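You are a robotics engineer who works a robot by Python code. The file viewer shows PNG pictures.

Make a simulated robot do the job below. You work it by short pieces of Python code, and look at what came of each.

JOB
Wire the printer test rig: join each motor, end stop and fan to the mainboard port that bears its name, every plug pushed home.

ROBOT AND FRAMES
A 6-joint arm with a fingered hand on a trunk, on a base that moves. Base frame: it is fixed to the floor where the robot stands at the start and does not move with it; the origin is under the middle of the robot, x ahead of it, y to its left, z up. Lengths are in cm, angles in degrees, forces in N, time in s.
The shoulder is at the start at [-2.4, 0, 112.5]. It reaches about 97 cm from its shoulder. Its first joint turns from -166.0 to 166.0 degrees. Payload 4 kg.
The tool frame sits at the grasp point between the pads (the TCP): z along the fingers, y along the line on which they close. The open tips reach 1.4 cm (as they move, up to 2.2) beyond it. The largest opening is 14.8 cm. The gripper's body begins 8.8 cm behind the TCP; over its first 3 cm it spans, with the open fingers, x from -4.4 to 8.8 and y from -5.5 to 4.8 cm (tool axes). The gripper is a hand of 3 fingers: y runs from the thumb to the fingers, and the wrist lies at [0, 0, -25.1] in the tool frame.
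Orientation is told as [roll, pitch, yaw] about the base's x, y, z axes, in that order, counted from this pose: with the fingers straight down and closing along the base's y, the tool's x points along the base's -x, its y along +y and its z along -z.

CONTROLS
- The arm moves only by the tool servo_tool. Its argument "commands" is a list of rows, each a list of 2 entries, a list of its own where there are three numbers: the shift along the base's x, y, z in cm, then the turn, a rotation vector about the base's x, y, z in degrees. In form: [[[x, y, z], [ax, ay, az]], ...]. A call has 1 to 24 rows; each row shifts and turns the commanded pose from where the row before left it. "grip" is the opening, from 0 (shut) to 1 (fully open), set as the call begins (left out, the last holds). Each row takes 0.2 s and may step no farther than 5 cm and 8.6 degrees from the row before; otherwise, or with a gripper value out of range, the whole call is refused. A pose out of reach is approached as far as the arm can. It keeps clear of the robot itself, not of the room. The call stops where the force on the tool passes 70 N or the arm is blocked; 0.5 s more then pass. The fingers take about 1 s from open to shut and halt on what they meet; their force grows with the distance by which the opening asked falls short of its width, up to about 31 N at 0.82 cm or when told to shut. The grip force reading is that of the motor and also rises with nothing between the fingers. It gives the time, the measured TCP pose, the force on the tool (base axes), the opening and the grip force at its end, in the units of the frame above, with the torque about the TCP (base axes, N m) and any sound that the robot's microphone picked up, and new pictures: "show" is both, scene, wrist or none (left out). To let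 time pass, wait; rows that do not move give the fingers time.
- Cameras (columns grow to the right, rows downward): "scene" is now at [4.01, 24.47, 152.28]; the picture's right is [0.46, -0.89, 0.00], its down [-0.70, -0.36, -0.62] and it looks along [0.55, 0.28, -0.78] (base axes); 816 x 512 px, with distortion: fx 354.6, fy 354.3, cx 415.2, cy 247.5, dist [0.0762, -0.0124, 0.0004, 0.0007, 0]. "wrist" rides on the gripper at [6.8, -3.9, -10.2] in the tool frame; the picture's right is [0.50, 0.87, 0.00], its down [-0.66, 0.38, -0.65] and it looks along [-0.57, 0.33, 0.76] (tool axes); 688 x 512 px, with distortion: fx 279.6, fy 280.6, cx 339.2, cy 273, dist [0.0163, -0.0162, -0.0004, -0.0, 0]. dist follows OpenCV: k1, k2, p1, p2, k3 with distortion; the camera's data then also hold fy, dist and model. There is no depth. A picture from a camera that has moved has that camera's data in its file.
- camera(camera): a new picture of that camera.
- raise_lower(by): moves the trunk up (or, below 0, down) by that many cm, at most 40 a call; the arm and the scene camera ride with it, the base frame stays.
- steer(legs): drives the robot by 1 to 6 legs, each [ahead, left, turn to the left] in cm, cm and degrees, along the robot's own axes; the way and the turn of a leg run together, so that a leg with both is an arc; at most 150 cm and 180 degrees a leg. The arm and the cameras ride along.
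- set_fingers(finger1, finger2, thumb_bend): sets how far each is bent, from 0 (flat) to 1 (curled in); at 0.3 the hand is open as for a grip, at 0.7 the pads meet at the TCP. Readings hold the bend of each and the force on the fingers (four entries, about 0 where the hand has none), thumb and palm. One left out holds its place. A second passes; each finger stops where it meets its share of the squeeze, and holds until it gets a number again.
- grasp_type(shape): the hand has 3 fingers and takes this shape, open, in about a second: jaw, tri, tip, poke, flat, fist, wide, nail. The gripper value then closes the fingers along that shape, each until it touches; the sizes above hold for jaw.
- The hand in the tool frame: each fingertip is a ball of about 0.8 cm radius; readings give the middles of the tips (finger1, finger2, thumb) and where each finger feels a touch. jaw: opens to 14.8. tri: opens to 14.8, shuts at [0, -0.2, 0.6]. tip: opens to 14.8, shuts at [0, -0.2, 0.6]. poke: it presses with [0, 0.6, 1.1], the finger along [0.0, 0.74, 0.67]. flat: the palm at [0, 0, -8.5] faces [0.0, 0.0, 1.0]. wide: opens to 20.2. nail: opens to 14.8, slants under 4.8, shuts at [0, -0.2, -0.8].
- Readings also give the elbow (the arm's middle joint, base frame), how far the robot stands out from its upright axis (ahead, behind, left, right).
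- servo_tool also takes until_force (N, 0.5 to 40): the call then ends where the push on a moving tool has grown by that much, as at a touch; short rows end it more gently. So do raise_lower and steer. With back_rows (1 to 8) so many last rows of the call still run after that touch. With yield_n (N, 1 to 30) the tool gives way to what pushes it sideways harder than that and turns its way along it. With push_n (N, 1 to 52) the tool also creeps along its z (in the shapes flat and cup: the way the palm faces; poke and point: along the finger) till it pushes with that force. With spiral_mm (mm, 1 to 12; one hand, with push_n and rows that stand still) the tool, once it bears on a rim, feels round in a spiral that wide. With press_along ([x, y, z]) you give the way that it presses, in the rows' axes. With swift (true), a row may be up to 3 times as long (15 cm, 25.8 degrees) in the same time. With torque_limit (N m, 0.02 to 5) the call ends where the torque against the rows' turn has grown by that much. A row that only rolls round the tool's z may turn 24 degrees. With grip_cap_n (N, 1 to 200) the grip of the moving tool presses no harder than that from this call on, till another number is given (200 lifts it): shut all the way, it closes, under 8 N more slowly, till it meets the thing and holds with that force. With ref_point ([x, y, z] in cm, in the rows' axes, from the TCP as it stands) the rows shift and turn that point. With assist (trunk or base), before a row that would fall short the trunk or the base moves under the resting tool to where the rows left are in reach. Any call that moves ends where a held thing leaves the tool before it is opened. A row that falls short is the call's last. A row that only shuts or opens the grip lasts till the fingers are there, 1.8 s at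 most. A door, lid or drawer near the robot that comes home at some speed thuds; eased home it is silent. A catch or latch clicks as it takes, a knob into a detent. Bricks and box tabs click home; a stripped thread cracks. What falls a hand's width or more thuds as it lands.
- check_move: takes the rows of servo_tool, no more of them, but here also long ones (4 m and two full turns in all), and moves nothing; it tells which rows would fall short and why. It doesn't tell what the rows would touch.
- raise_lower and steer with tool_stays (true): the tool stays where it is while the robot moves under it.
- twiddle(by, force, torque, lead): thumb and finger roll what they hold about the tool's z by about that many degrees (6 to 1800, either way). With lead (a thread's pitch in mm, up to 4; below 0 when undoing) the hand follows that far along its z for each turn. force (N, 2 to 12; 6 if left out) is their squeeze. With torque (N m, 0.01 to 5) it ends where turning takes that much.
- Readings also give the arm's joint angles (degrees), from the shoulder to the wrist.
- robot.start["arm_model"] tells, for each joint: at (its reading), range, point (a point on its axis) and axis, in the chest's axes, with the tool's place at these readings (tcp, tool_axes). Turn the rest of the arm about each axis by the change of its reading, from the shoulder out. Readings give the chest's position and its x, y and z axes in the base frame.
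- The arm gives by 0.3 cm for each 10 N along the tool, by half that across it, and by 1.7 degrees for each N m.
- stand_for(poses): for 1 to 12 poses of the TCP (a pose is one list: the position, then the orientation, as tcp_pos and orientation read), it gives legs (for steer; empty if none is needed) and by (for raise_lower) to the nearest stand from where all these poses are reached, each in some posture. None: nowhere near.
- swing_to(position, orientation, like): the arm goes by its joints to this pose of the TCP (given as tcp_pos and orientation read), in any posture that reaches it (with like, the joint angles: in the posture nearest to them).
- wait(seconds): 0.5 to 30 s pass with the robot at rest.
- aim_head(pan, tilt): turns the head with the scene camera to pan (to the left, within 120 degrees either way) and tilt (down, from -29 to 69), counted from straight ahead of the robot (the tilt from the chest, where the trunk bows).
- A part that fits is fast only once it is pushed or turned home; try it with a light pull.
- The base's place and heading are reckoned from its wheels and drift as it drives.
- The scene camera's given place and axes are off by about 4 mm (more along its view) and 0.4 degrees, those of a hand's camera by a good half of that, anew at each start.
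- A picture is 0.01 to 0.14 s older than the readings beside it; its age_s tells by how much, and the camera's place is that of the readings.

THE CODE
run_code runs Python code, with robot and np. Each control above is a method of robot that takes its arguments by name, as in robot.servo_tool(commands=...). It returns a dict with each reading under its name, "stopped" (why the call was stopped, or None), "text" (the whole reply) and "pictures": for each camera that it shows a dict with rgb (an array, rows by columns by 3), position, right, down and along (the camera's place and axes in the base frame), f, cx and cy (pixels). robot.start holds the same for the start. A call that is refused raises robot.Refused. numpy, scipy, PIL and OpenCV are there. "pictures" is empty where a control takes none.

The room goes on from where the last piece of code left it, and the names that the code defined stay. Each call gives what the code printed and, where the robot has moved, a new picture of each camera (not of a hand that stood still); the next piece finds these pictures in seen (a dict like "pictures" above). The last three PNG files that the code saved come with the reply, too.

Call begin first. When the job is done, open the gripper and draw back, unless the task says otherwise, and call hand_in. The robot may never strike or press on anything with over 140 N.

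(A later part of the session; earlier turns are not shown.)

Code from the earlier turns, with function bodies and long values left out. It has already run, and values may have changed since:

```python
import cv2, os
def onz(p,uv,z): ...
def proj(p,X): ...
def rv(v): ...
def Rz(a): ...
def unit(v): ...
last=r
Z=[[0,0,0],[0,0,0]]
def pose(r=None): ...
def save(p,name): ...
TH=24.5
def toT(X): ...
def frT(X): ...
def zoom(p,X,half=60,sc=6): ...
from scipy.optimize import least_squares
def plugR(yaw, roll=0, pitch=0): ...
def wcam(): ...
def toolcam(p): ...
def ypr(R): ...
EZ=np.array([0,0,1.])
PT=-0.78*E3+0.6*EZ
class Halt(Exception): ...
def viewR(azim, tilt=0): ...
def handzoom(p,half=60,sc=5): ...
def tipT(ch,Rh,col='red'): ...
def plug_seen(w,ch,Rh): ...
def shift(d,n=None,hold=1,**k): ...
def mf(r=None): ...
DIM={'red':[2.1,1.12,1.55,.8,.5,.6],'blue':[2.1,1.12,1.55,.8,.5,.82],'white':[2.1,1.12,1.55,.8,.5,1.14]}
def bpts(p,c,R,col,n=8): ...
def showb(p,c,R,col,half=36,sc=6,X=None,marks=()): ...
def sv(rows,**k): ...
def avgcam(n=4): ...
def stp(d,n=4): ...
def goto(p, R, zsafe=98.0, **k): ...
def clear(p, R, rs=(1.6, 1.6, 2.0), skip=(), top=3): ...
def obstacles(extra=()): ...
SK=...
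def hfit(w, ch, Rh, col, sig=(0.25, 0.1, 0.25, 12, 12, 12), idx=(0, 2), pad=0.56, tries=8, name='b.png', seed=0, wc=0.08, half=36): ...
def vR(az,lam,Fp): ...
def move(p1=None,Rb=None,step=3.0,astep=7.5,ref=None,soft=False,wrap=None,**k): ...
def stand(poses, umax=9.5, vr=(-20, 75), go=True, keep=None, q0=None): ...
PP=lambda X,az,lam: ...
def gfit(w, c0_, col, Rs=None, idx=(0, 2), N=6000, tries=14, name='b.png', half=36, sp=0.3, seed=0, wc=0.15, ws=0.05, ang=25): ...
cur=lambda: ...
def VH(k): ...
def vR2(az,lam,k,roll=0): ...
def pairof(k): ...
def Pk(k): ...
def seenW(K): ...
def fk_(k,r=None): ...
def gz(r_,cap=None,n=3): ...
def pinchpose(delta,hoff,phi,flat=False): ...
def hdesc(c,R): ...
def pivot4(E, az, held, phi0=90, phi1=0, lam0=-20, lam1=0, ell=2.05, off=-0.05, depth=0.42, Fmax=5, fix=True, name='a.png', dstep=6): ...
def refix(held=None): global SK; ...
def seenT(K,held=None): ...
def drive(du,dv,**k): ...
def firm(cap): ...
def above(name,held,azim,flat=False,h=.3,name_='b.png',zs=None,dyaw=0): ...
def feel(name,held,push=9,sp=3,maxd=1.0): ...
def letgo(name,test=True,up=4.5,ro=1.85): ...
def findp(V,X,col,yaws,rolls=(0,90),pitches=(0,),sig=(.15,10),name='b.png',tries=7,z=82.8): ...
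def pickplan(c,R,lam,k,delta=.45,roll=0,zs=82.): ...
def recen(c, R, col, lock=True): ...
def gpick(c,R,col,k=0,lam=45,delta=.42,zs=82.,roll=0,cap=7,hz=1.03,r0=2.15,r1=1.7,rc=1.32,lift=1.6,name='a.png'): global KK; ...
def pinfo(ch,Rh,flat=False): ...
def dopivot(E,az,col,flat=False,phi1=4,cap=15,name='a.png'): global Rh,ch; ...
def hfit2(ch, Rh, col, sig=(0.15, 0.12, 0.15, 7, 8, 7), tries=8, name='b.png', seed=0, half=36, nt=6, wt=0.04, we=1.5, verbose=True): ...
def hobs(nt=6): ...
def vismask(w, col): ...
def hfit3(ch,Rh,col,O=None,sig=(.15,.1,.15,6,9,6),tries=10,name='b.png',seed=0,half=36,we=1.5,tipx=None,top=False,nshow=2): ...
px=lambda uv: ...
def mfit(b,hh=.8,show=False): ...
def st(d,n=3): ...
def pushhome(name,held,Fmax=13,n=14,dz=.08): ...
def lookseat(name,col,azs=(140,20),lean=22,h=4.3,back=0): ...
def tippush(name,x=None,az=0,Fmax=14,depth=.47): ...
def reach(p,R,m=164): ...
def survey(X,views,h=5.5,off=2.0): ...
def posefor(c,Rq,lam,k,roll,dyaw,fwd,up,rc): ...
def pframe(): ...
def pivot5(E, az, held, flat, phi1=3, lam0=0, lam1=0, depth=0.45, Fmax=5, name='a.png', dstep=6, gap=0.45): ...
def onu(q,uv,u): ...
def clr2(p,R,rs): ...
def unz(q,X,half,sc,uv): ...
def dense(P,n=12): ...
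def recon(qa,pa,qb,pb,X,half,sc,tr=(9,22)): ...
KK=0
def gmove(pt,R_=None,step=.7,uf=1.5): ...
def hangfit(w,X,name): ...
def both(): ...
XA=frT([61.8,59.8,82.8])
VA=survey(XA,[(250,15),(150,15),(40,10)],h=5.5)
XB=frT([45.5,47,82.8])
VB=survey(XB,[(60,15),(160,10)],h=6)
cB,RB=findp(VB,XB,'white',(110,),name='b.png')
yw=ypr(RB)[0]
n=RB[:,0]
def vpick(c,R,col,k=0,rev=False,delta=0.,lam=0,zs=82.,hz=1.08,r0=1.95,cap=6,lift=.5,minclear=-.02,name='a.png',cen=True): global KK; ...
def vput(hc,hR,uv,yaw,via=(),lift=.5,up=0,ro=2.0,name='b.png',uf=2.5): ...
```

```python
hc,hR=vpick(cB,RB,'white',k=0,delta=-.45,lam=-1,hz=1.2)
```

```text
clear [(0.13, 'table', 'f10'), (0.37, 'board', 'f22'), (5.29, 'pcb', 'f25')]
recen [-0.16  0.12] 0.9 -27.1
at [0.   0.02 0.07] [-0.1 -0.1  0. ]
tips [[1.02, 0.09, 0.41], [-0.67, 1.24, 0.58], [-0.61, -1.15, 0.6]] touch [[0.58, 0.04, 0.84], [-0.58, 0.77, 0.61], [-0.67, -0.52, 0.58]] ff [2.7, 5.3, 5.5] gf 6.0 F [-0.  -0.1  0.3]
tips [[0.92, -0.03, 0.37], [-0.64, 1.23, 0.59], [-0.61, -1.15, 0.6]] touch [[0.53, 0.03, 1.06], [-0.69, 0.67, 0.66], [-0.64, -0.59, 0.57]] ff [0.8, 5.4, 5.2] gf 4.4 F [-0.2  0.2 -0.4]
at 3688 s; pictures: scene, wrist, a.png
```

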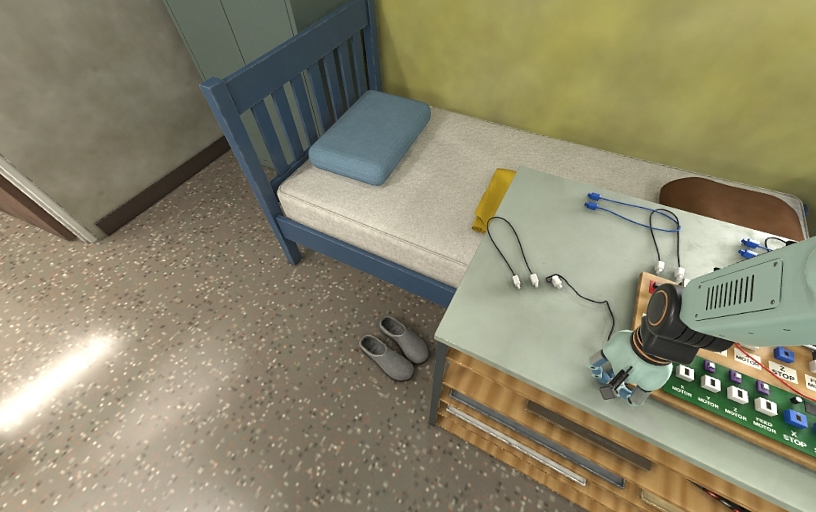

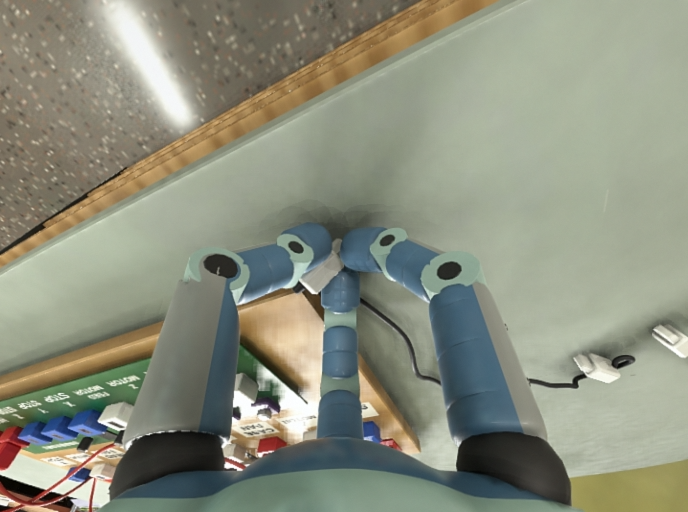

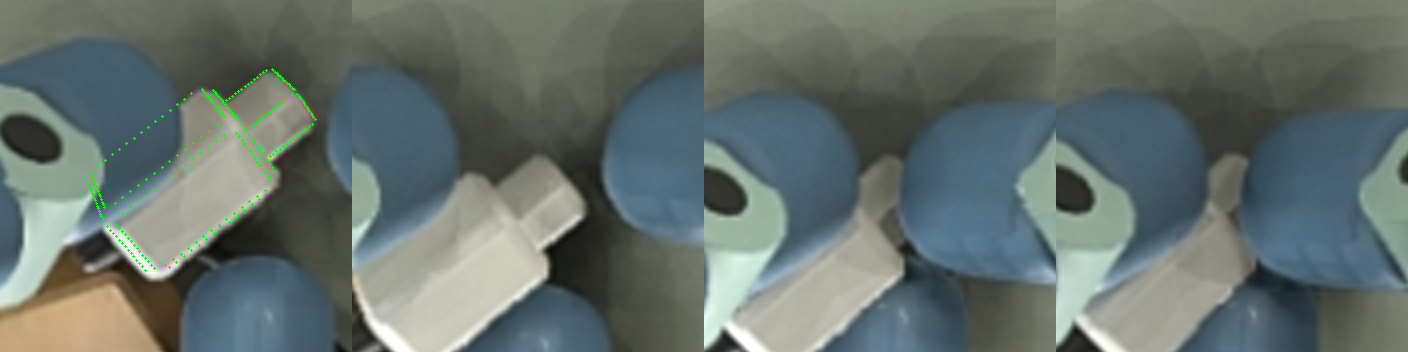

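```python
shift(frT([0,1.5,1.]),n=4,hold=3);fk_(0)
ch,Rh=pinchpose(-.5,.1,45);ch,Rh=hfit(avgcam(),ch,Rh,'white',sig=(.25,.15,.25,8,14,8),idx=pairof(0),pad=.6);print(pinfo(ch,Rh))
```

```text
tips [[0.92, -0.03, 0.37], [-0.64, 1.23, 0.59], [-0.61, -1.15, 0.6]] touch [[0.62, -0.0, 1.02], [-0.57, 0.62, 0.61], [-0.69, -0.56, 0.6]] ff [0.9, 5.5, 5.5] gf 4.2 F [ 0.3 -0.4  0.4]
-15.7 {'c': [-1.15, 0.07, 0.61], 'phi': 57.0, 'yaw': -4.0, 'roll': -9.0}
-13.5 {'c': [-1.22, 0.08, 0.65], 'phi': 55.4, 'yaw': -1.8, 'roll': -6.9}
-12.1 {'c': [-1.15, -0.02, 0.13], 'phi': 48.1, 'yaw': 4.8, 'roll': -17.1}
pinch in plug [[0.33, -1.22, 0.11], [0.53, 1.12, 0.49]]
(np.float64(-0.42873511366995026), np.float64(0.29777586101211), np.float64(56.96484003787101))
at 3690 s; pictures: scene, wrist, b.png
```

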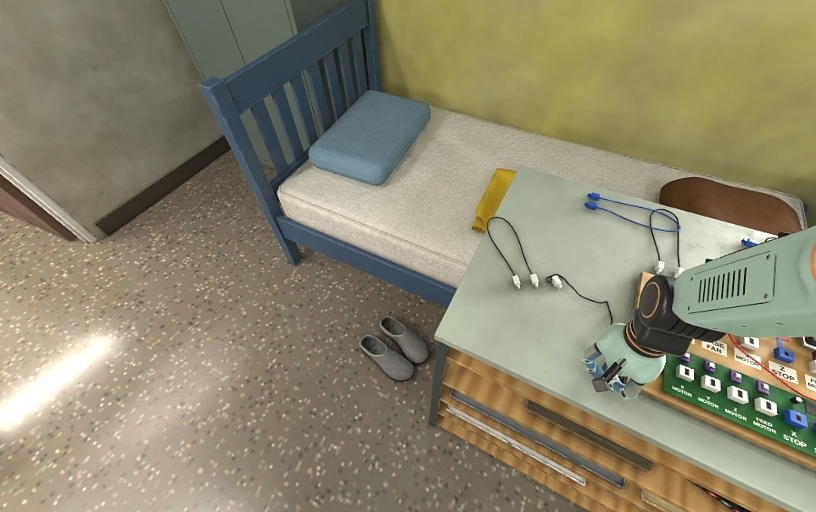

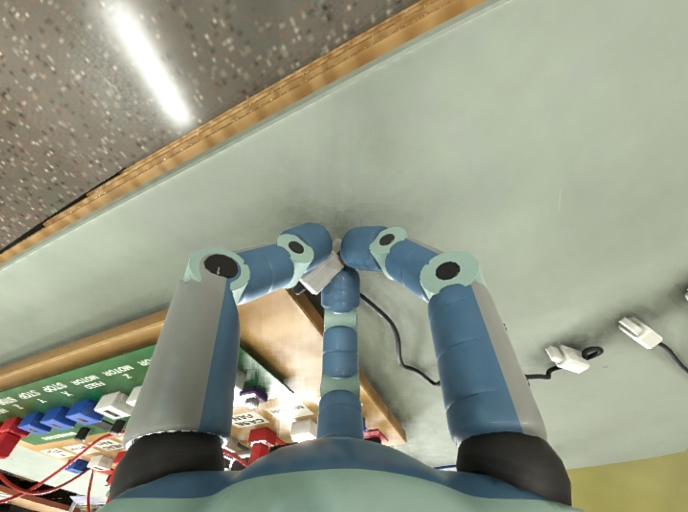

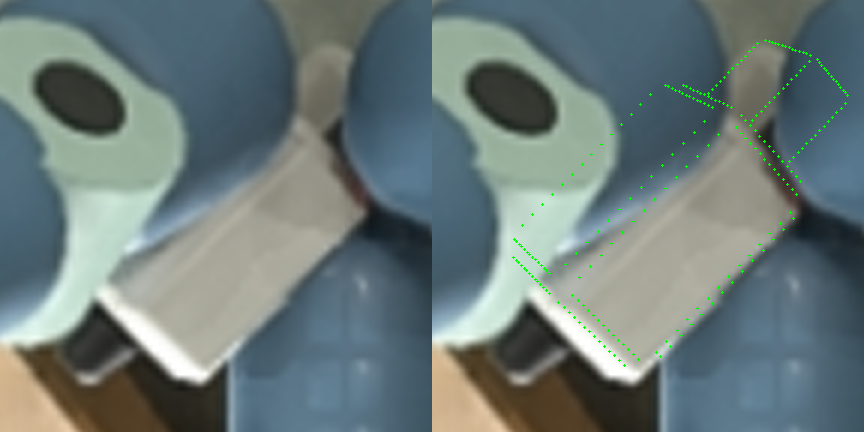

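```python
def lput(ch,Rh,uv,yaw,zs=82.,ro=2.1,name='b.png',via=None):
    Rt=plugR(TH+yaw)@Rh.T;X=frT([uv[0],uv[1],zs+.8]);z=max((pose()[0]+pose()[1]@ch)[2]-X[2],1.2)
    print('clear',clear(X-Rt@ch,Rt,(1.5,)*3))
    move(X+[0,0,z]-Rt@ch,Rt,step=.8,astep=4,ref=ch,wrap=0);shift(X+[0,0,.4]-seenW(ch),hold=3)
    for i in range(9):
        F=stp([0,0,-.08],2)
        if F[2]>1.: break
    w=wcam();c,R=plug_seen(w,ch,Rh);print('down',i,F.round(1),toT(c).round(2),ypr(R).round());shift([0,0,.06]);g=[w]
    gz(ro,200,4);g.append(wcam());shift([0,0,2.2],n=5,hold=2);g.append(wcam())
    if name: save(np.hstack([zoom(q,c,55,4)[0] for q in g]),name)
    return c,R
shift(frT([0,2,.8]),n=3);cB,RB=lput(ch,Rh,(45.5,52),175)
```

```text
clear [(-0.12, 'table', 'f20'), (3.6, 'board', 'th6'), (8.19, 'pcb', 'th7')]
down 5 [-0.4 -1.   2.7] [45.51 52.07 82.73] [175.  -0.   0.]
at 3705 s; pictures: scene, wrist, b.png
```

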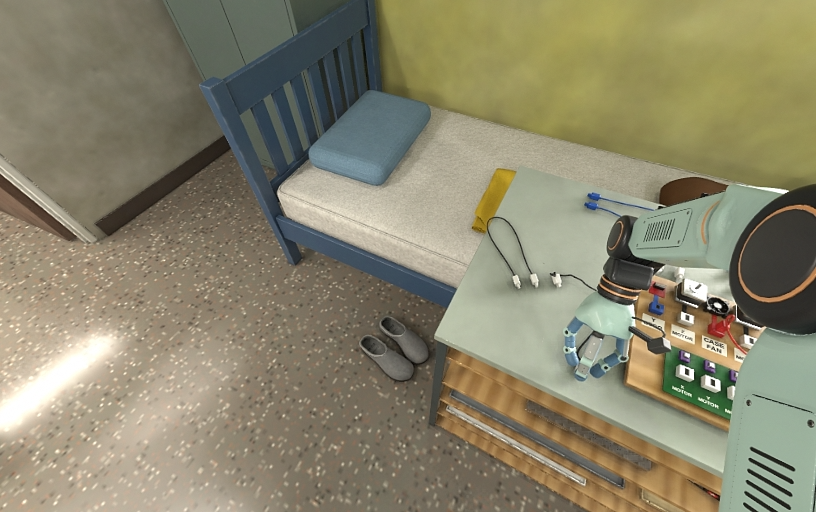

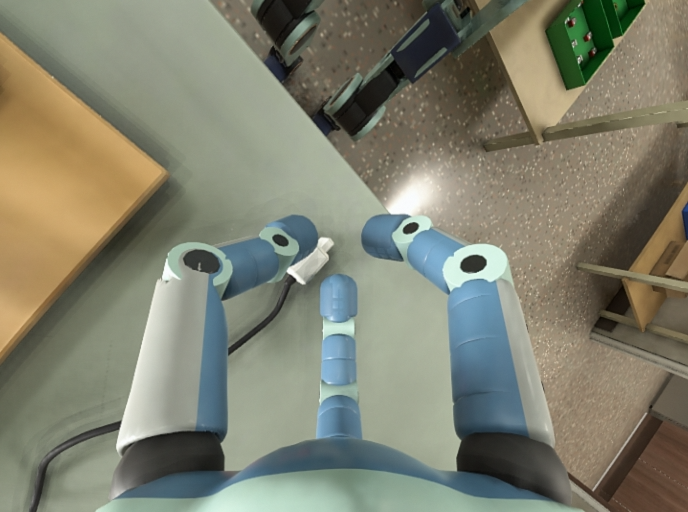

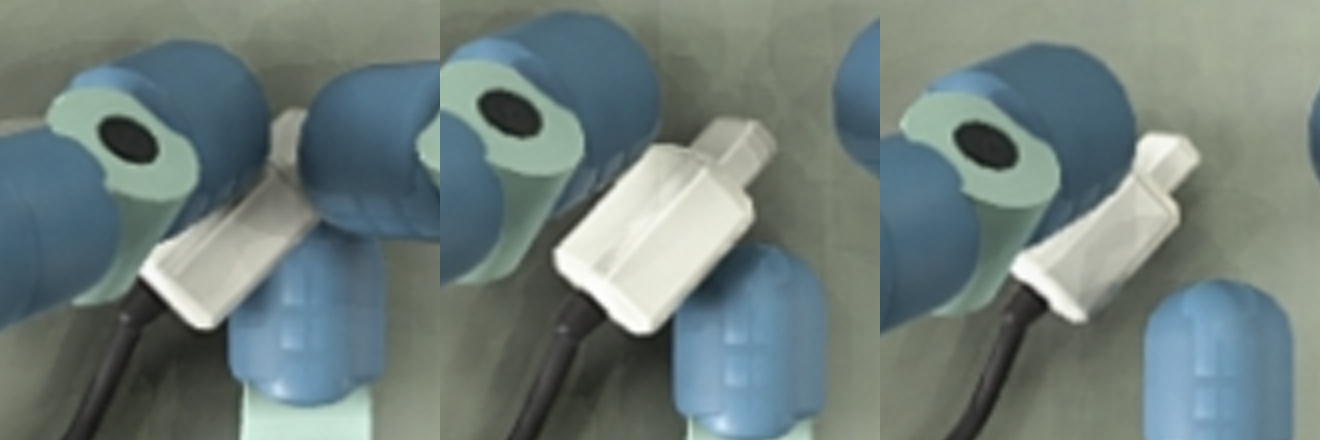

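```python
shift([0,0,2.5],n=3);gz(2.8,200);XB=frT([45.7,53,82.7]);VB=survey(XB,[(235,10),(150,10)],h=5)
cB,RB=findp(VB,XB,'white',(175,),rolls=(0,45,90,-45),name='b.png')
```

```text
efit [(-149, [45.78, 51.99, 82.83], [175.0, 8.0, -1.0]), (-149, [45.78, 51.99, 82.83], [175.0, 8.0, -1.0]), (-149, [45.77, 51.99, 82.84], [175.0, 8.0, -1.0])]
at 3712 s; pictures: scene, wrist, b.png
```

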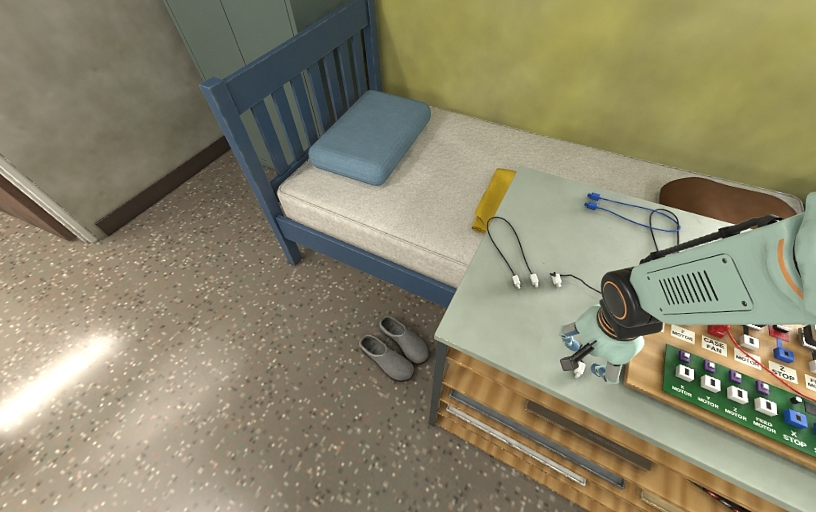

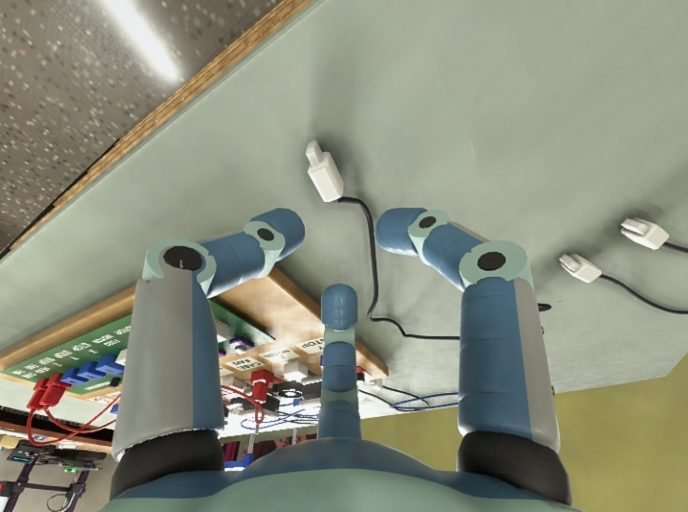

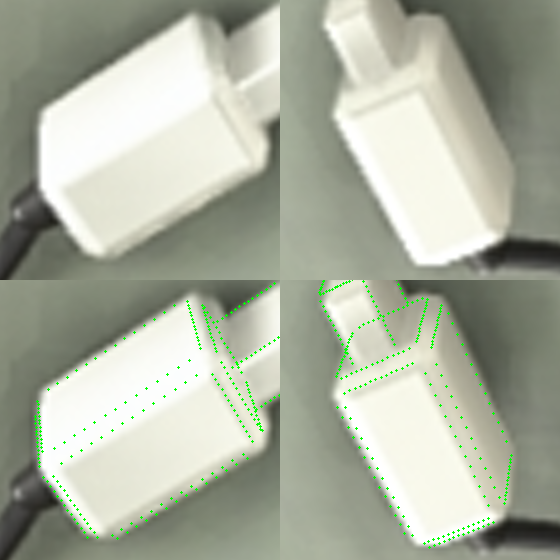

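```python
REV=False;gpick(cB,RB,'white',k=0,lam=42)
ch,Rh=pinchpose(.45,.3,40);ch,Rh=hfit(avgcam(),ch,Rh,'white',sig=(.15,.15,.15,8,8,8),idx=pairof(KK),pad=.6);print(pinfo(ch,Rh))
```

```text
clear [(0.26, 'table', 'f20'), (2.56, 'board', 'th7'), (7.34, 'pcb', 'th7')]
recen [-0.05  0.12] -0.4 -46.6
height 1.04 tips [[1.49, 0.06, 0.59], [-0.64, 1.45, 0.59], [-0.78, -1.28, 0.61]] touch [None, None, [-1.25, -1.16, 1.42]] ff [0.0, 0.1, 1.5] gf 1.0 F [ 0.9 -0.3  1.2]
tips [[1.01, -0.04, 0.32], [-0.61, 1.18, 0.48], [-0.73, -1.26, 0.5]] touch [[0.73, -0.0, 1.14], [-0.59, 0.56, 0.47], [-0.7, -0.68, 0.5]] ff [2.3, 3.1, 3.3] gf 5.2 F [0.  0.1 0.4]
tips [[1.01, -0.04, 0.32], [-0.66, 1.17, 0.53], [-0.73, -1.26, 0.5]] touch [[0.81, -0.18, 1.07], [-0.63, 0.72, 0.47], [-0.8, -0.59, 0.53]] ff [2.1, 3.6, 3.5] gf 5.1 F [-0.1 -0.2 -0.3]
-3.7 {'c': [-0.4, -0.02, 1.0], 'phi': 45.4, 'yaw': -2.9, 'roll': -4.0}
-0.1 {'c': [-0.62, -0.07, 1.12], 'phi': 38.8, 'yaw': -2.3, 'roll': 7.1}
0.9 {'c': [-0.51, 0.06, 0.9], 'phi': 51.7, 'yaw': 5.2, 'roll': -3.6}
pinch in plug [[-0.57, -1.17, 0.07], [-0.52, 1.26, 0.21]]
(np.float64(0.5465975199575123), np.float64(0.13821727648731566), np.float64(45.456651624626126))
at 3731 s; pictures: scene, wrist, a.png, b.png
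```

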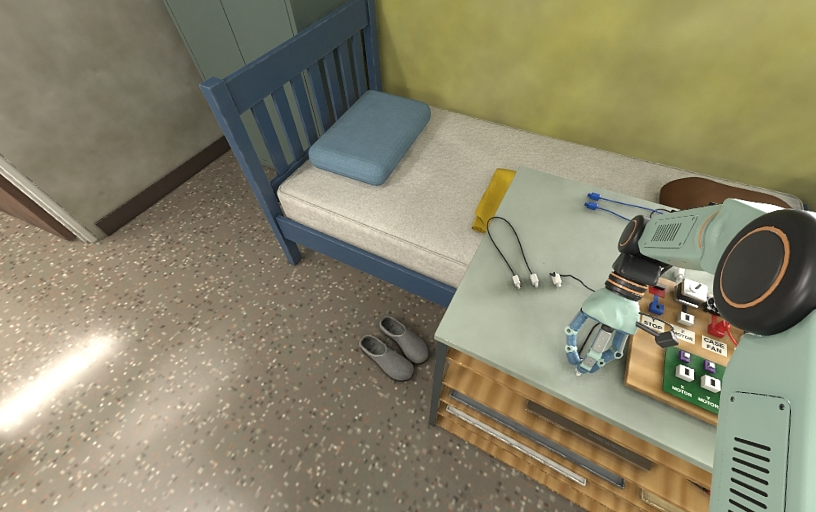

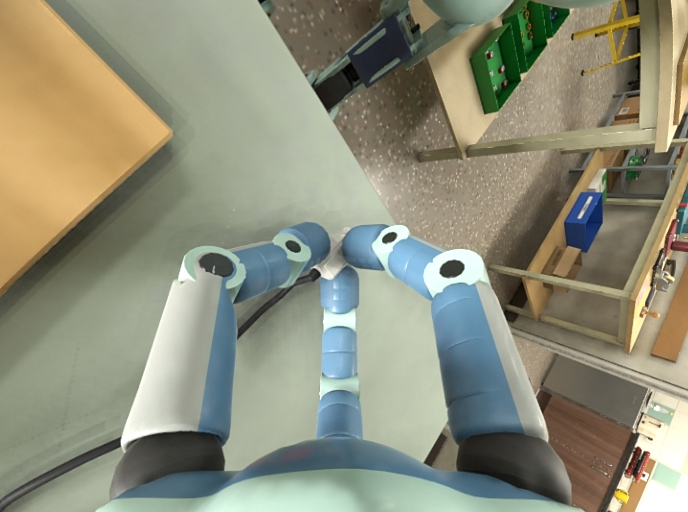

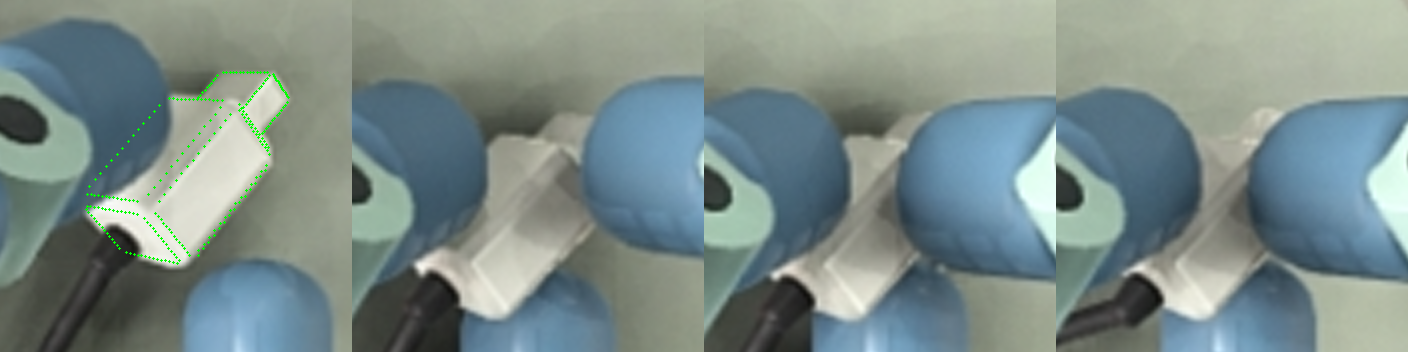

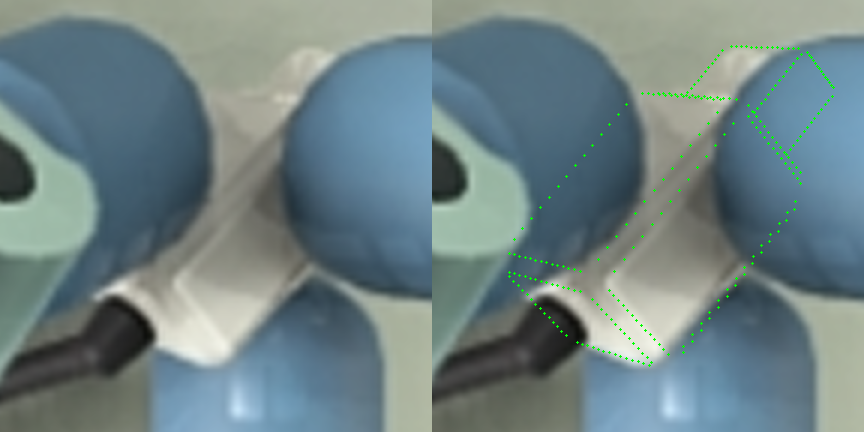

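```python
def upright(az,z=90.,uv=None,uf=None):
    Pc,Fp=pframe();p_,R_=pose();X=p_+R_@Pc;k={} if uf is None else dict(until_force=uf)
    if X[2]<86.5: move(p_+[0,0,86.5-X[2]],step=1.,wrap=0,**k)
    Rw=vR(az,0,Fp);X1=np.r_[X[:2],z] if uv is None else frT([uv[0],uv[1],z])
    move(X1-Rw@Pc,Rw,ref=Pc,step=1.2,astep=6,wrap=0,**k)
upright(270,89.5,(46,48));upright(180,89.5,(49.5,37));fk_(0)
dopivot(lambda:SK['pXM']+[-.965,0,0],180,'white')
```

```text
tips [[1.04, -0.12, 0.34], [-0.64, 1.09, 0.47], [-0.75, -1.24, 0.51]] touch [[0.75, -0.34, 1.11], [-0.73, 0.58, 0.49], [-0.75, -0.66, 0.48]] ff [1.8, 4.2, 4.3] gf 5.0 F [ 0.2  0.1 -0.6]
delta,hoff,phi 0.56 0.16 46
Traceback (most recent call last):
  File "code413", line 7, in <module>
    dopivot(lambda:SK['pXM']+[-.965,0,0],180,'white')
    ~~~~~~~^^^^^^^^^^^^^^^^^^^^^^^^^^^^^^^^^^^^^^^^^^
  File "code331", line 6, in dopivot
    pivot4(E,az,(ch,Rh,col),phi0=ph,phi1=phi1,lam0=0,lam1=0,ell=1.85+de,off=(.25 if flat else DIM[col][5]/2)-ho,depth=.45,name=name)
    ~~~~~~^^^^^^^^^^^^^^^^^^^^^^^^^^^^^^^^^^^^^^^^^^^^^^^^^^^^^^^^^^^^^^^^^^^^^^^^^^^^^^^^^^^^^^^^^^^^^^^^^^^^^^^^^^^^^^^^^^^^^^^^^^
  File "code324", line 12, in pivot4
    if np.linalg.norm(mf())>1.5: raise Halt('touch on the way down %s'%mf())
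                                 ^^^^^^^^^^^^^^^^^^^^^^^^^^^^^^^^^^^^^^^^^^^
Halt: touch on the way down [0.72 0.19 1.41]
at 3743 s; pictures: scene, wrist
```

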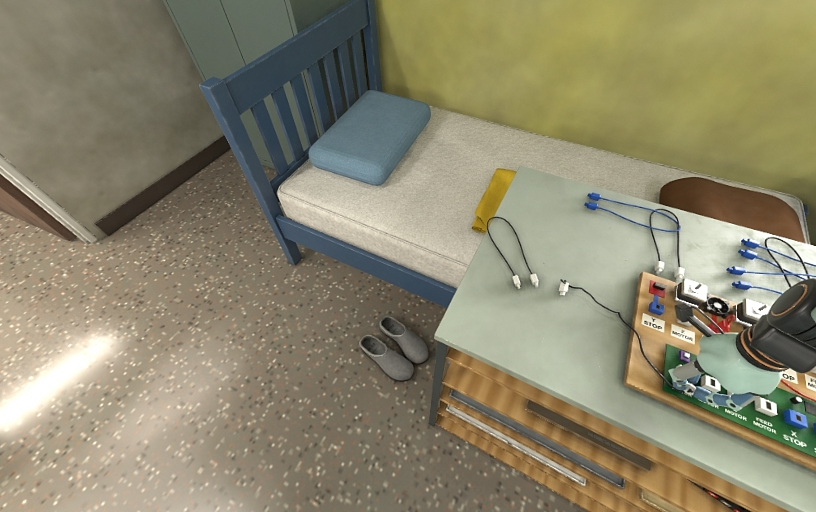

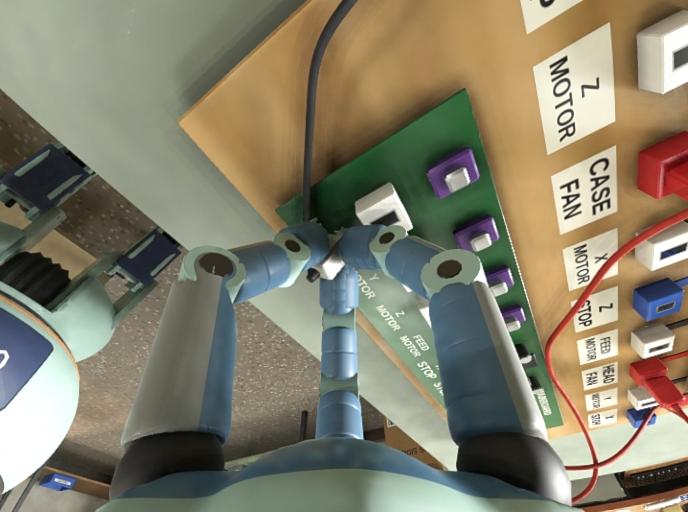

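```python
Pc,Fp=pframe();Q,w=seenT(Pc,(ch,Rh,'white'));print((Q-SK['pXM']).round(2),SK['pXM'].round(2));fk_(0)
c_,R_=plug_seen(w,ch,Rh);print('nose low corner',toT(c_+R_[:,0]*1.85-R_[:,2]*.57).round(2),ypr(R_).round())
save(np.hstack([handzoom(w,60,5),showb(w,c_,R_,'white',60,5)]),'a.png')
```

```text
[-3.36 -0.05  1.04] [52.65 35.84 85.55]
tips [[0.93, -0.13, 0.38], [-0.64, 1.09, 0.47], [-0.67, -1.12, 0.43]] touch [[0.62, 0.07, 1.17], [-0.68, 0.51, 0.54], [-0.68, -0.6, 0.51]] ff [1.9, 4.2, 4.4] gf 5.1 F [0.7 0.2 1.4]
nose low corner [50.46 35.82 84.34] [ 2. 44.  0.]
at 3743 s; pictures: a.png
```

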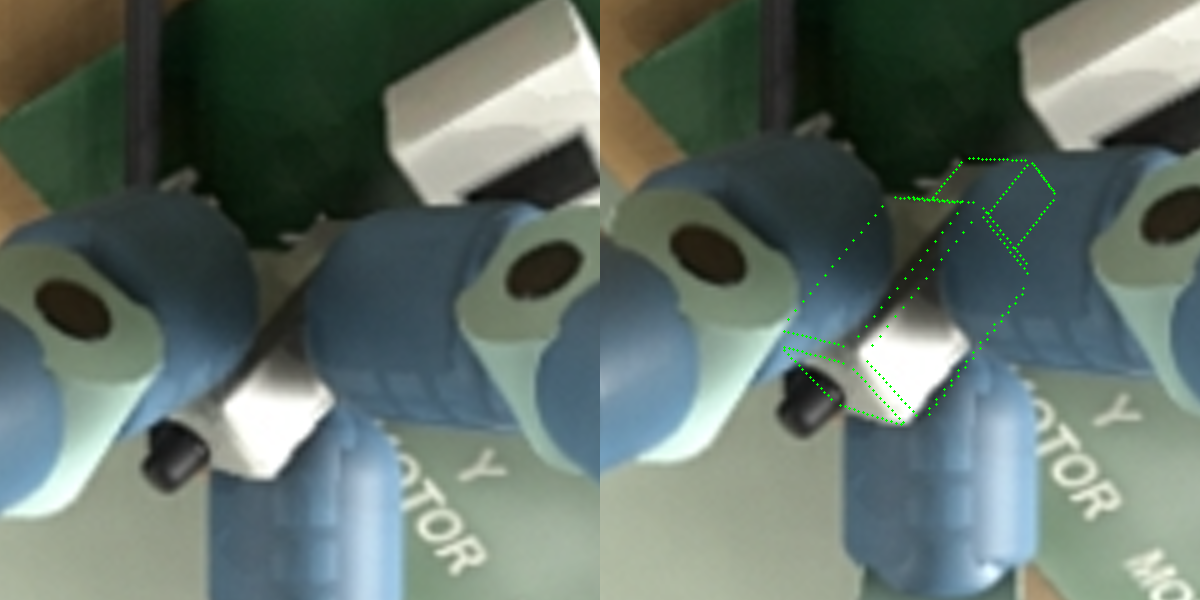

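```python
def dopivot(E,az,col,flat=False,phi1=4,name='a.png',depth=None):
    global ch,Rh
    de,ho,ph=pinfo(ch,Rh,flat);print('delta,hoff,phi',round(de,2),round(ho,2),round(ph));depth=depth or {'white':.27,'blue':.38,'red':.45}[col]
    pivot4(E,az,(ch,Rh,col),phi0=ph,phi1=phi1,lam0=0,lam1=0,ell=1.85+de,off=(.25 if flat else DIM[col][5]/2)-ho,depth=depth,name=name)
    ch,Rh=pinchpose(de,ho+.03,phi1+7,flat);ch,Rh=hfit(avgcam(),ch,Rh,col,sig=(.15,.12,.15,7,8,6),idx=pairof(KK),pad=.6)
shift([0,0,1.],n=3)
dopivot(lambda:SK['pXM']+[-.965,0,0],180,'white')
```

```text
delta,hoff,phi 0.59 0.23 45
wall at 1.46 nominal 1.98 height 1.22 1.2
[(2.1, 0.3, 5.4, 0.5), (1.5, 0.1, 5.6, 0.5), (1.2, 0.2, 5.4, 1.6), (1.4, 1.4, 5.4, 1.2), (1.9, 0.9, 4.7, 0.8)]
tips [[0.61, -0.01, 0.33], [-0.47, 1.23, 0.59], [-0.67, -1.12, 0.68]] touch [[-0.04, 0.14, 0.48], [-0.5, 0.57, 0.58], [-0.53, -0.63, 0.54]] ff [1.7, 5.2, 5.3] gf 4.7 F [ 0.1 -0.4  0.2]
-8.3 {'c': [-0.7, 0.09, 1.15], 'phi': 9.8, 'yaw': -1.4, 'roll': -6.0}
-8.2 {'c': [-0.71, 0.11, 1.21], 'phi': 10.8, 'yaw': 0.4, 'roll': -10.2}
-7.8 {'c': [-0.74, 0.16, 1.28], 'phi': 10.1, 'yaw': 1.0, 'roll': -10.1}
pinch in plug [[-0.54, -1.15, 0.2], [-0.42, 1.21, 0.23]]
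at 3765 s; pictures: scene, wrist, a.png, b.png
```

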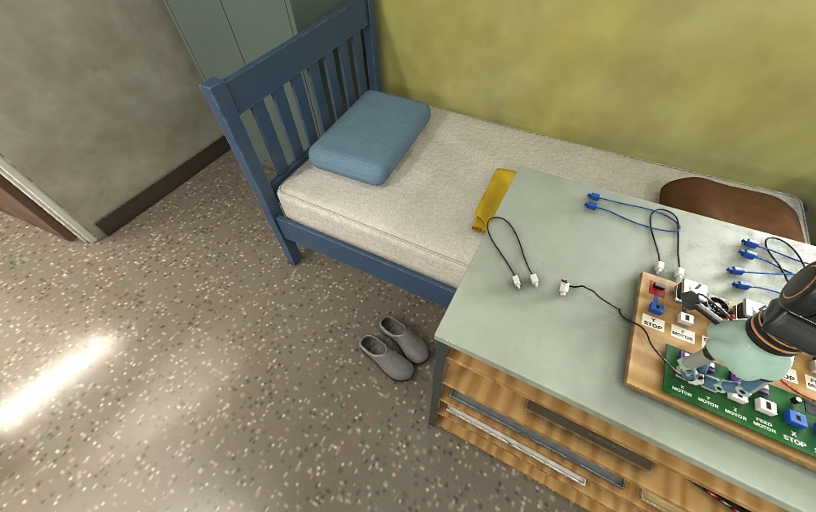

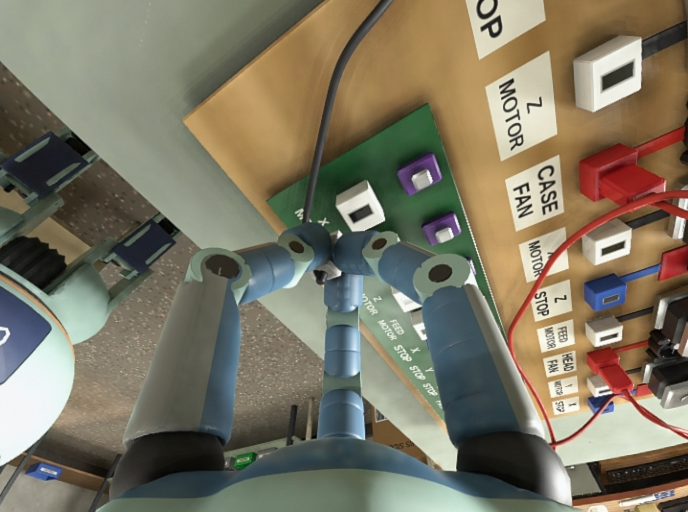

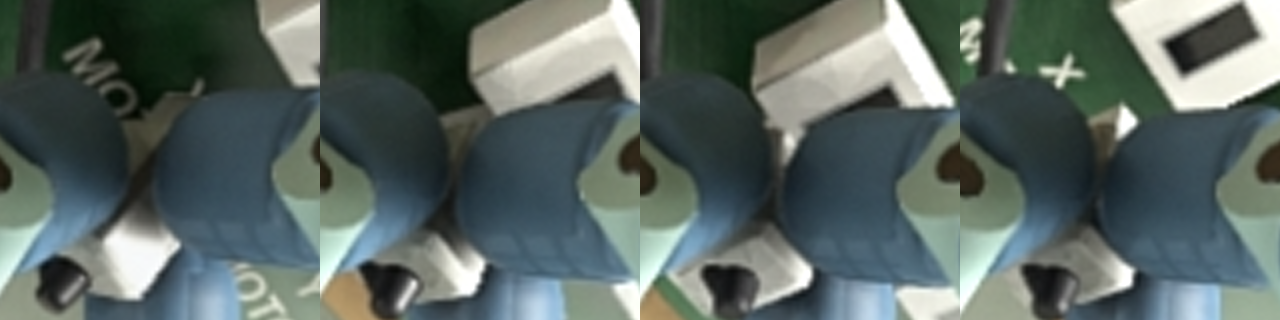

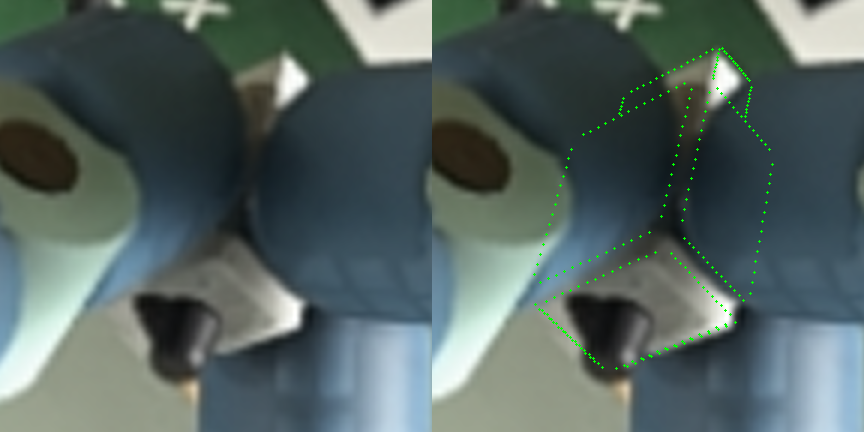

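```python
firm(14);O=hobs();w=O['w'];tc=toolcam(w);tc['rgb']=w['rgb']
ch,Rh=hfit3(ch,Rh,'white',O,sig=(.15,.1,.15,5,6,5),name='b.png')
im,org=zoom(tc,PT,32,14);save((255*(im/255.)**.7).astype(np.uint8),'a.png');print(org)
```

```text
tips [[0.47, -0.05, 0.29], [-0.42, 1.17, 0.48], [-0.67, -1.12, 0.68]] touch [[-0.11, -0.01, 0.44], [-0.44, 0.59, 0.61], [-0.6, -0.64, 0.61]] ff [5.5, 8.4, 8.8] gf 9.9 F [ 0.3 -0.  -0.1]
19.1 {'c': [-0.36, 0.07, 1.29], 'phi': -2.4, 'yaw': 6.3, 'roll': -3.4} tip [-0.43  0.27  3.12]
23.2 {'c': [-0.38, 0.05, 1.13], 'phi': 0.6, 'yaw': 3.7, 'roll': -5.3} tip [-0.36  0.17  2.98]
31.0 {'c': [-0.32, 0.07, 1.33], 'phi': 7.4, 'yaw': 4.0, 'roll': -7.3} tip [-0.09  0.2   3.16]
touches in plug [[-0.62, -0.61, -0.15], [-0.76, 0.62, -0.21]] ff [5.4 8.3 8.8]
(306, 212, 14)
at 3768 s; pictures: scene, wrist, b.png, a.png
```

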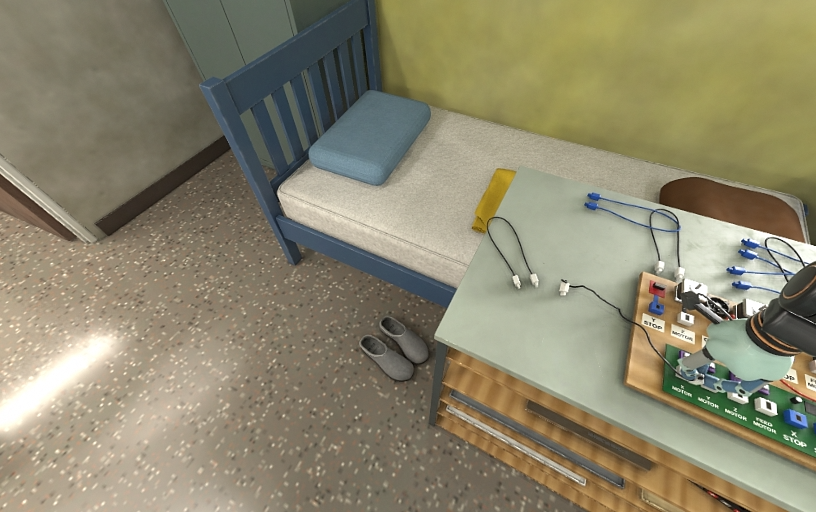

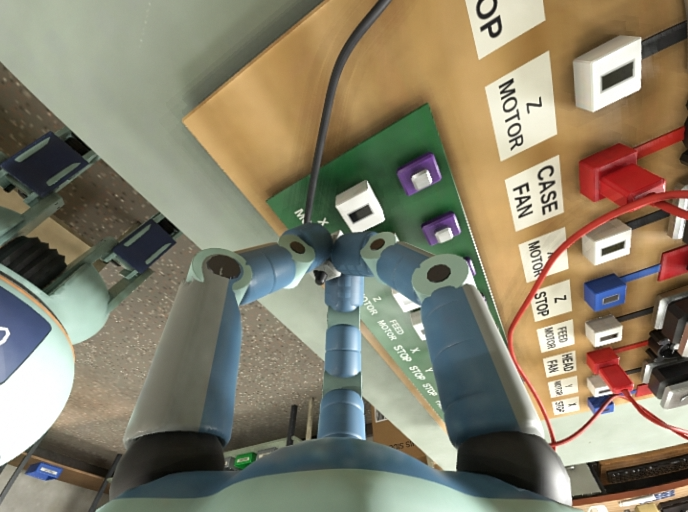

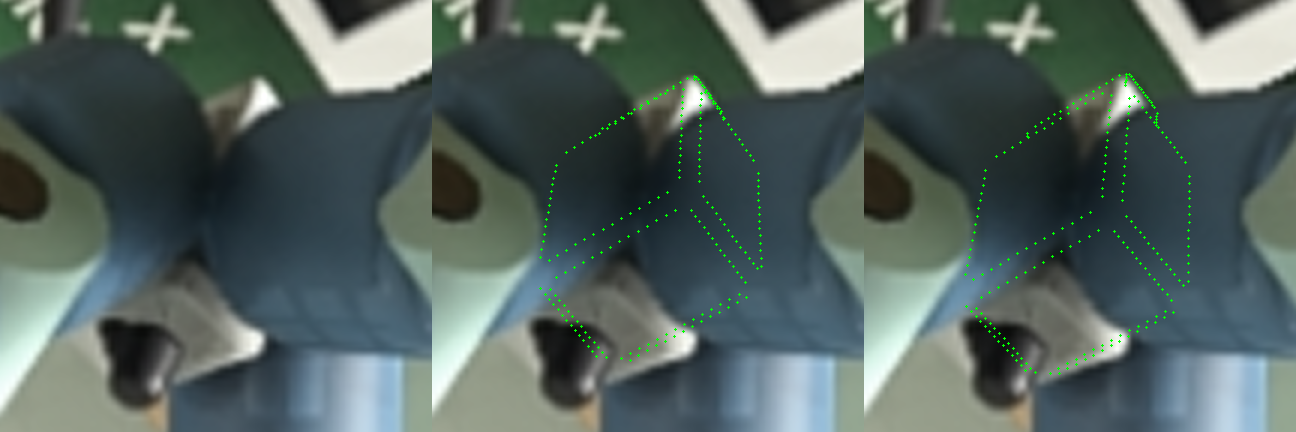

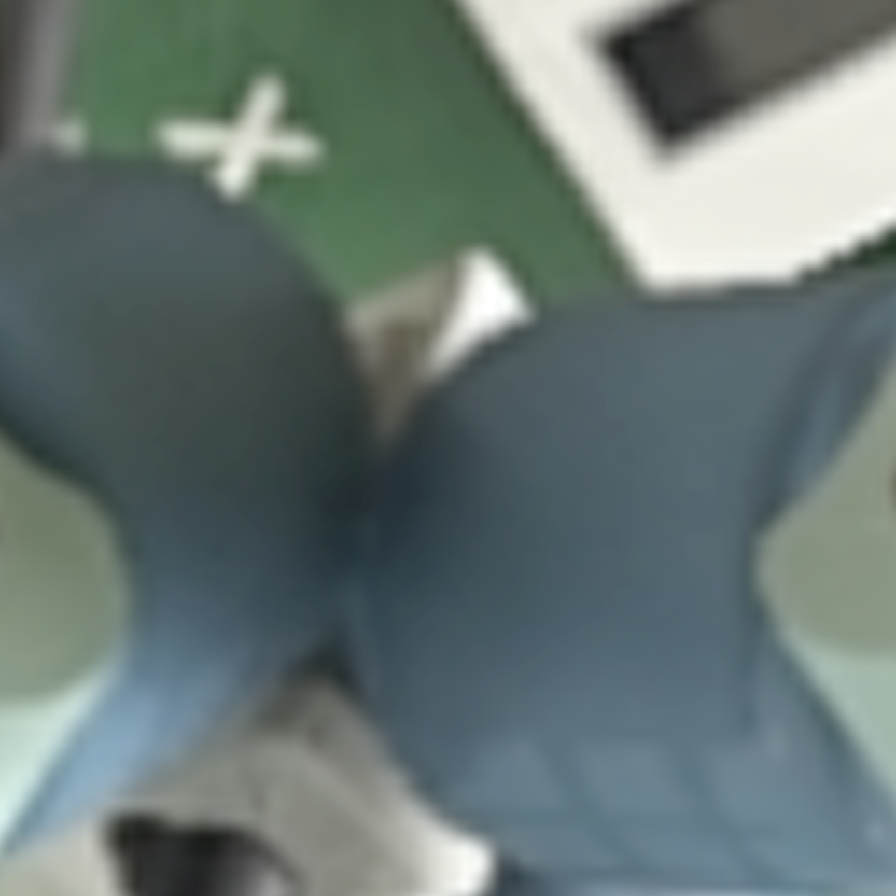

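```python
def hz0(w,name='a.png',c=(334,255),half=32,sc=14,gam=.75):
    x0,y0=c[0]-half,c[1]-half;M=np.array([[sc,0,-(x0-.5)*sc-.5],[0,sc,-(y0-.5)*sc-.5]],float)
    im=cv2.warpAffine(w['rgb'],M,(2*half*sc,2*half*sc),flags=cv2.INTER_CUBIC);im=(255*(im/255.)**gam).astype(np.uint8)
    if name: save(im,name)
    return im,(x0,y0,sc)
O=hobs(10);w=O['w'];im,ORG=hz0(w);print((O['TT']@VH(0)).round(2),(O['TP']@VH(0)).round(2))
```

```text
[[-0.11  0.06  0.39]
 [-0.44  0.62  0.63]
 [-0.56 -0.59  0.57]] [[ 0.47 -0.05  0.29]
 [-0.42  1.17  0.48]
 [-0.67 -1.12  0.68]]
at 3771 s; pictures: scene, wrist, a.png
```

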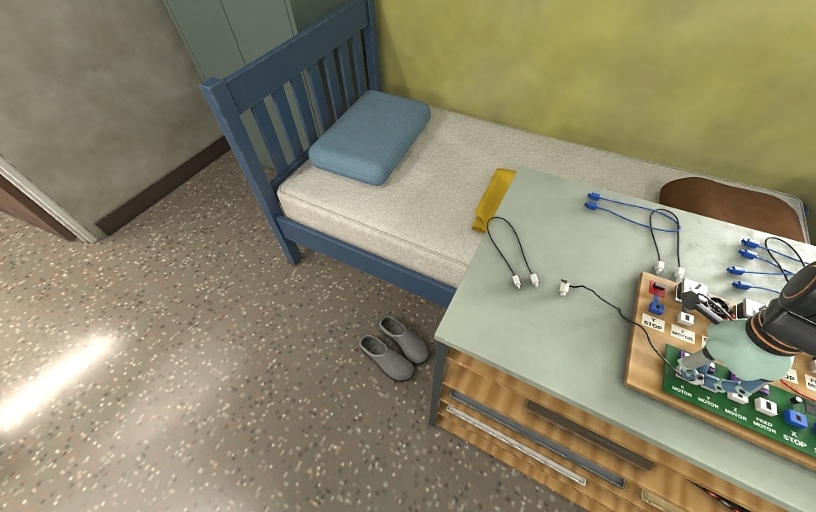

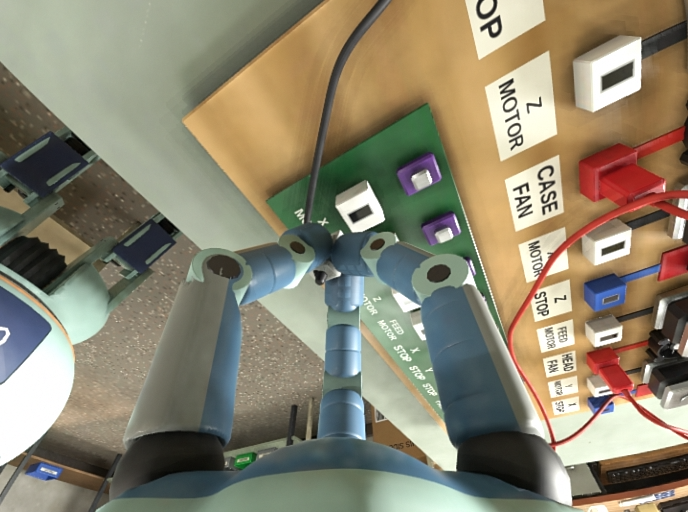

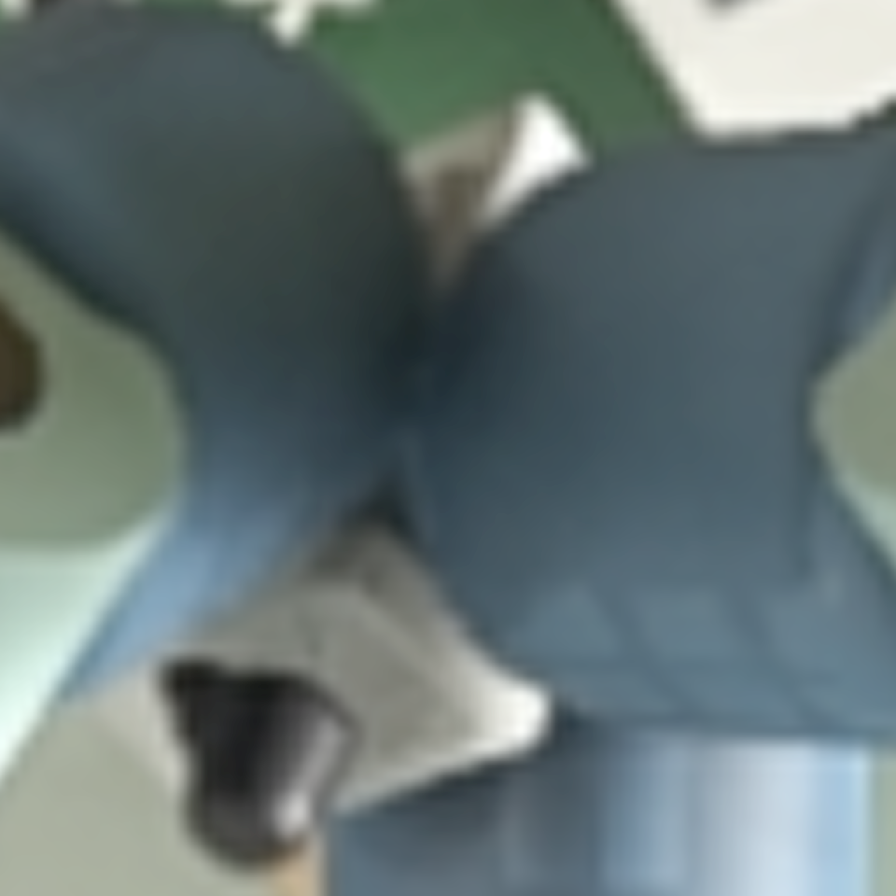

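```python
def man(O,col,org,apex=None,nl=None,ns=None,rt=None,rr=None,rl=None,boot=None,le=None,b=.16,init=None,name='b.png',c=(334,255)):
    w=O['w'];tc=toolcam(w);tc['rgb']=w['rgb'];H=VH(KK);x0,y0,sc=org;px=lambda uv:np.array([x0+(uv[0]+.5)/sc-.5,y0+(uv[1]+.5)/sc-.5])
    c0,R0_=init or pinchpose(.5,.25,12);sw=-np.sign((np.array(tc['position'])-c0)@R0_[:,1]);hn=DIM[col][5]/2;a,h_=.585-b,.8-b
    pts=[(X,uv,s) for X,uv,s in (([1.85,-sw*.25,hn],apex,.5),([-1.05,-sw*a,h_],rt,.9),([-1.05,sw*a,h_],rr,.7),([-1.05,-sw*a,-h_],rl,.9),([-1.05,0,0],boot,.9)) if uv]
    lns=[(A,B,uv,s) for A,B,uv,s in (([1.85,-sw*.25,hn],[1.85,-sw*.25,-hn],nl,.4),([1.85,-sw*.25,hn],[1.85,sw*.25,hn],ns,.5),([-1.05,sw*a,h_],[-1.05,sw*a,-h_],le,.5)) if uv];pr=pairof(KK)
    def f(x):
        c_,R=c0+x[:3],rv(x[3:]*20)@R0_;P=lambda X:proj(tc,R@np.array(X)+c_)[0];e=[(P(X)-px(uv))/s for X,uv,s in pts]
        for A,B,uv,s in lns: d=unit(P(B)-P(A));q=px(uv)-P(A);e.append([(d[0]*q[1]-d[1]*q[0])/s])
        T=(O['TT']-c_)@R;e.append((np.abs(T[pr,1])-.6)/.04)
        if not np.isnan(T[KK,2]): e.append([(T[KK,2]-.82)/.06])
        return np.r_[np.concatenate(e),x[:3]/.4,x[3:]*20/12]
    s=least_squares(f,np.zeros(6));c_,R=c0+s.x[:3],rv(s.x[3:]*20)@R0_;sd=np.sqrt(np.diag(np.linalg.inv(s.jac.T@s.jac)))
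    print(round(s.cost,1),hdesc(c_,R),'tip',(H.T@tipT(c_,R,col)).round(2),'T',((O['TT']-c_)@R).round(2).tolist(),'sd',(sd*[1,1,1,20,20,20]).round(2),s.fun.round(1).tolist())
    if name:
        im,_=hz0(w,None,c=c,sc=10)
        P,N,W=bpts(tc,c_,R,col,14)
        for q,w_ in zip(P,W):
            if w_>.1: cv2.circle(im,tuple(np.round((q-[x0-.5,y0-.5])*10-.5).astype(int).tolist()),2,(0,255,0),-1)
        save(im,name)
    return c_,R
ch,Rh=man(O,'white',ORG,apex=(535,95),nl=(405,160),ns=(590,165),rt=(345,580),rr=(500,738),boot=(265,718),le=(340,812))
```

```text
2.8 {'c': [-0.75, 0.07, 1.04], 'phi': 13.7, 'yaw': 0.2, 'roll': -8.1} tip [-0.31  0.08  2.84] T [[-0.47, -0.09, 0.77], [-0.32, -0.6, 0.32], [-0.41, 0.61, 0.38]] sd [0.03 0.02 0.05 0.67 0.74 1.97] [-0.4, 0.2, -0.4, 0.5, -0.5, 0.4, 1.4, 0.3, 0.2, 0.2, -1.2, -0.1, 0.3, -0.9, -0.1, -0.1, -0.2, 0.2, 0.2, -0.1]
at 3771 s; pictures: b.png
```

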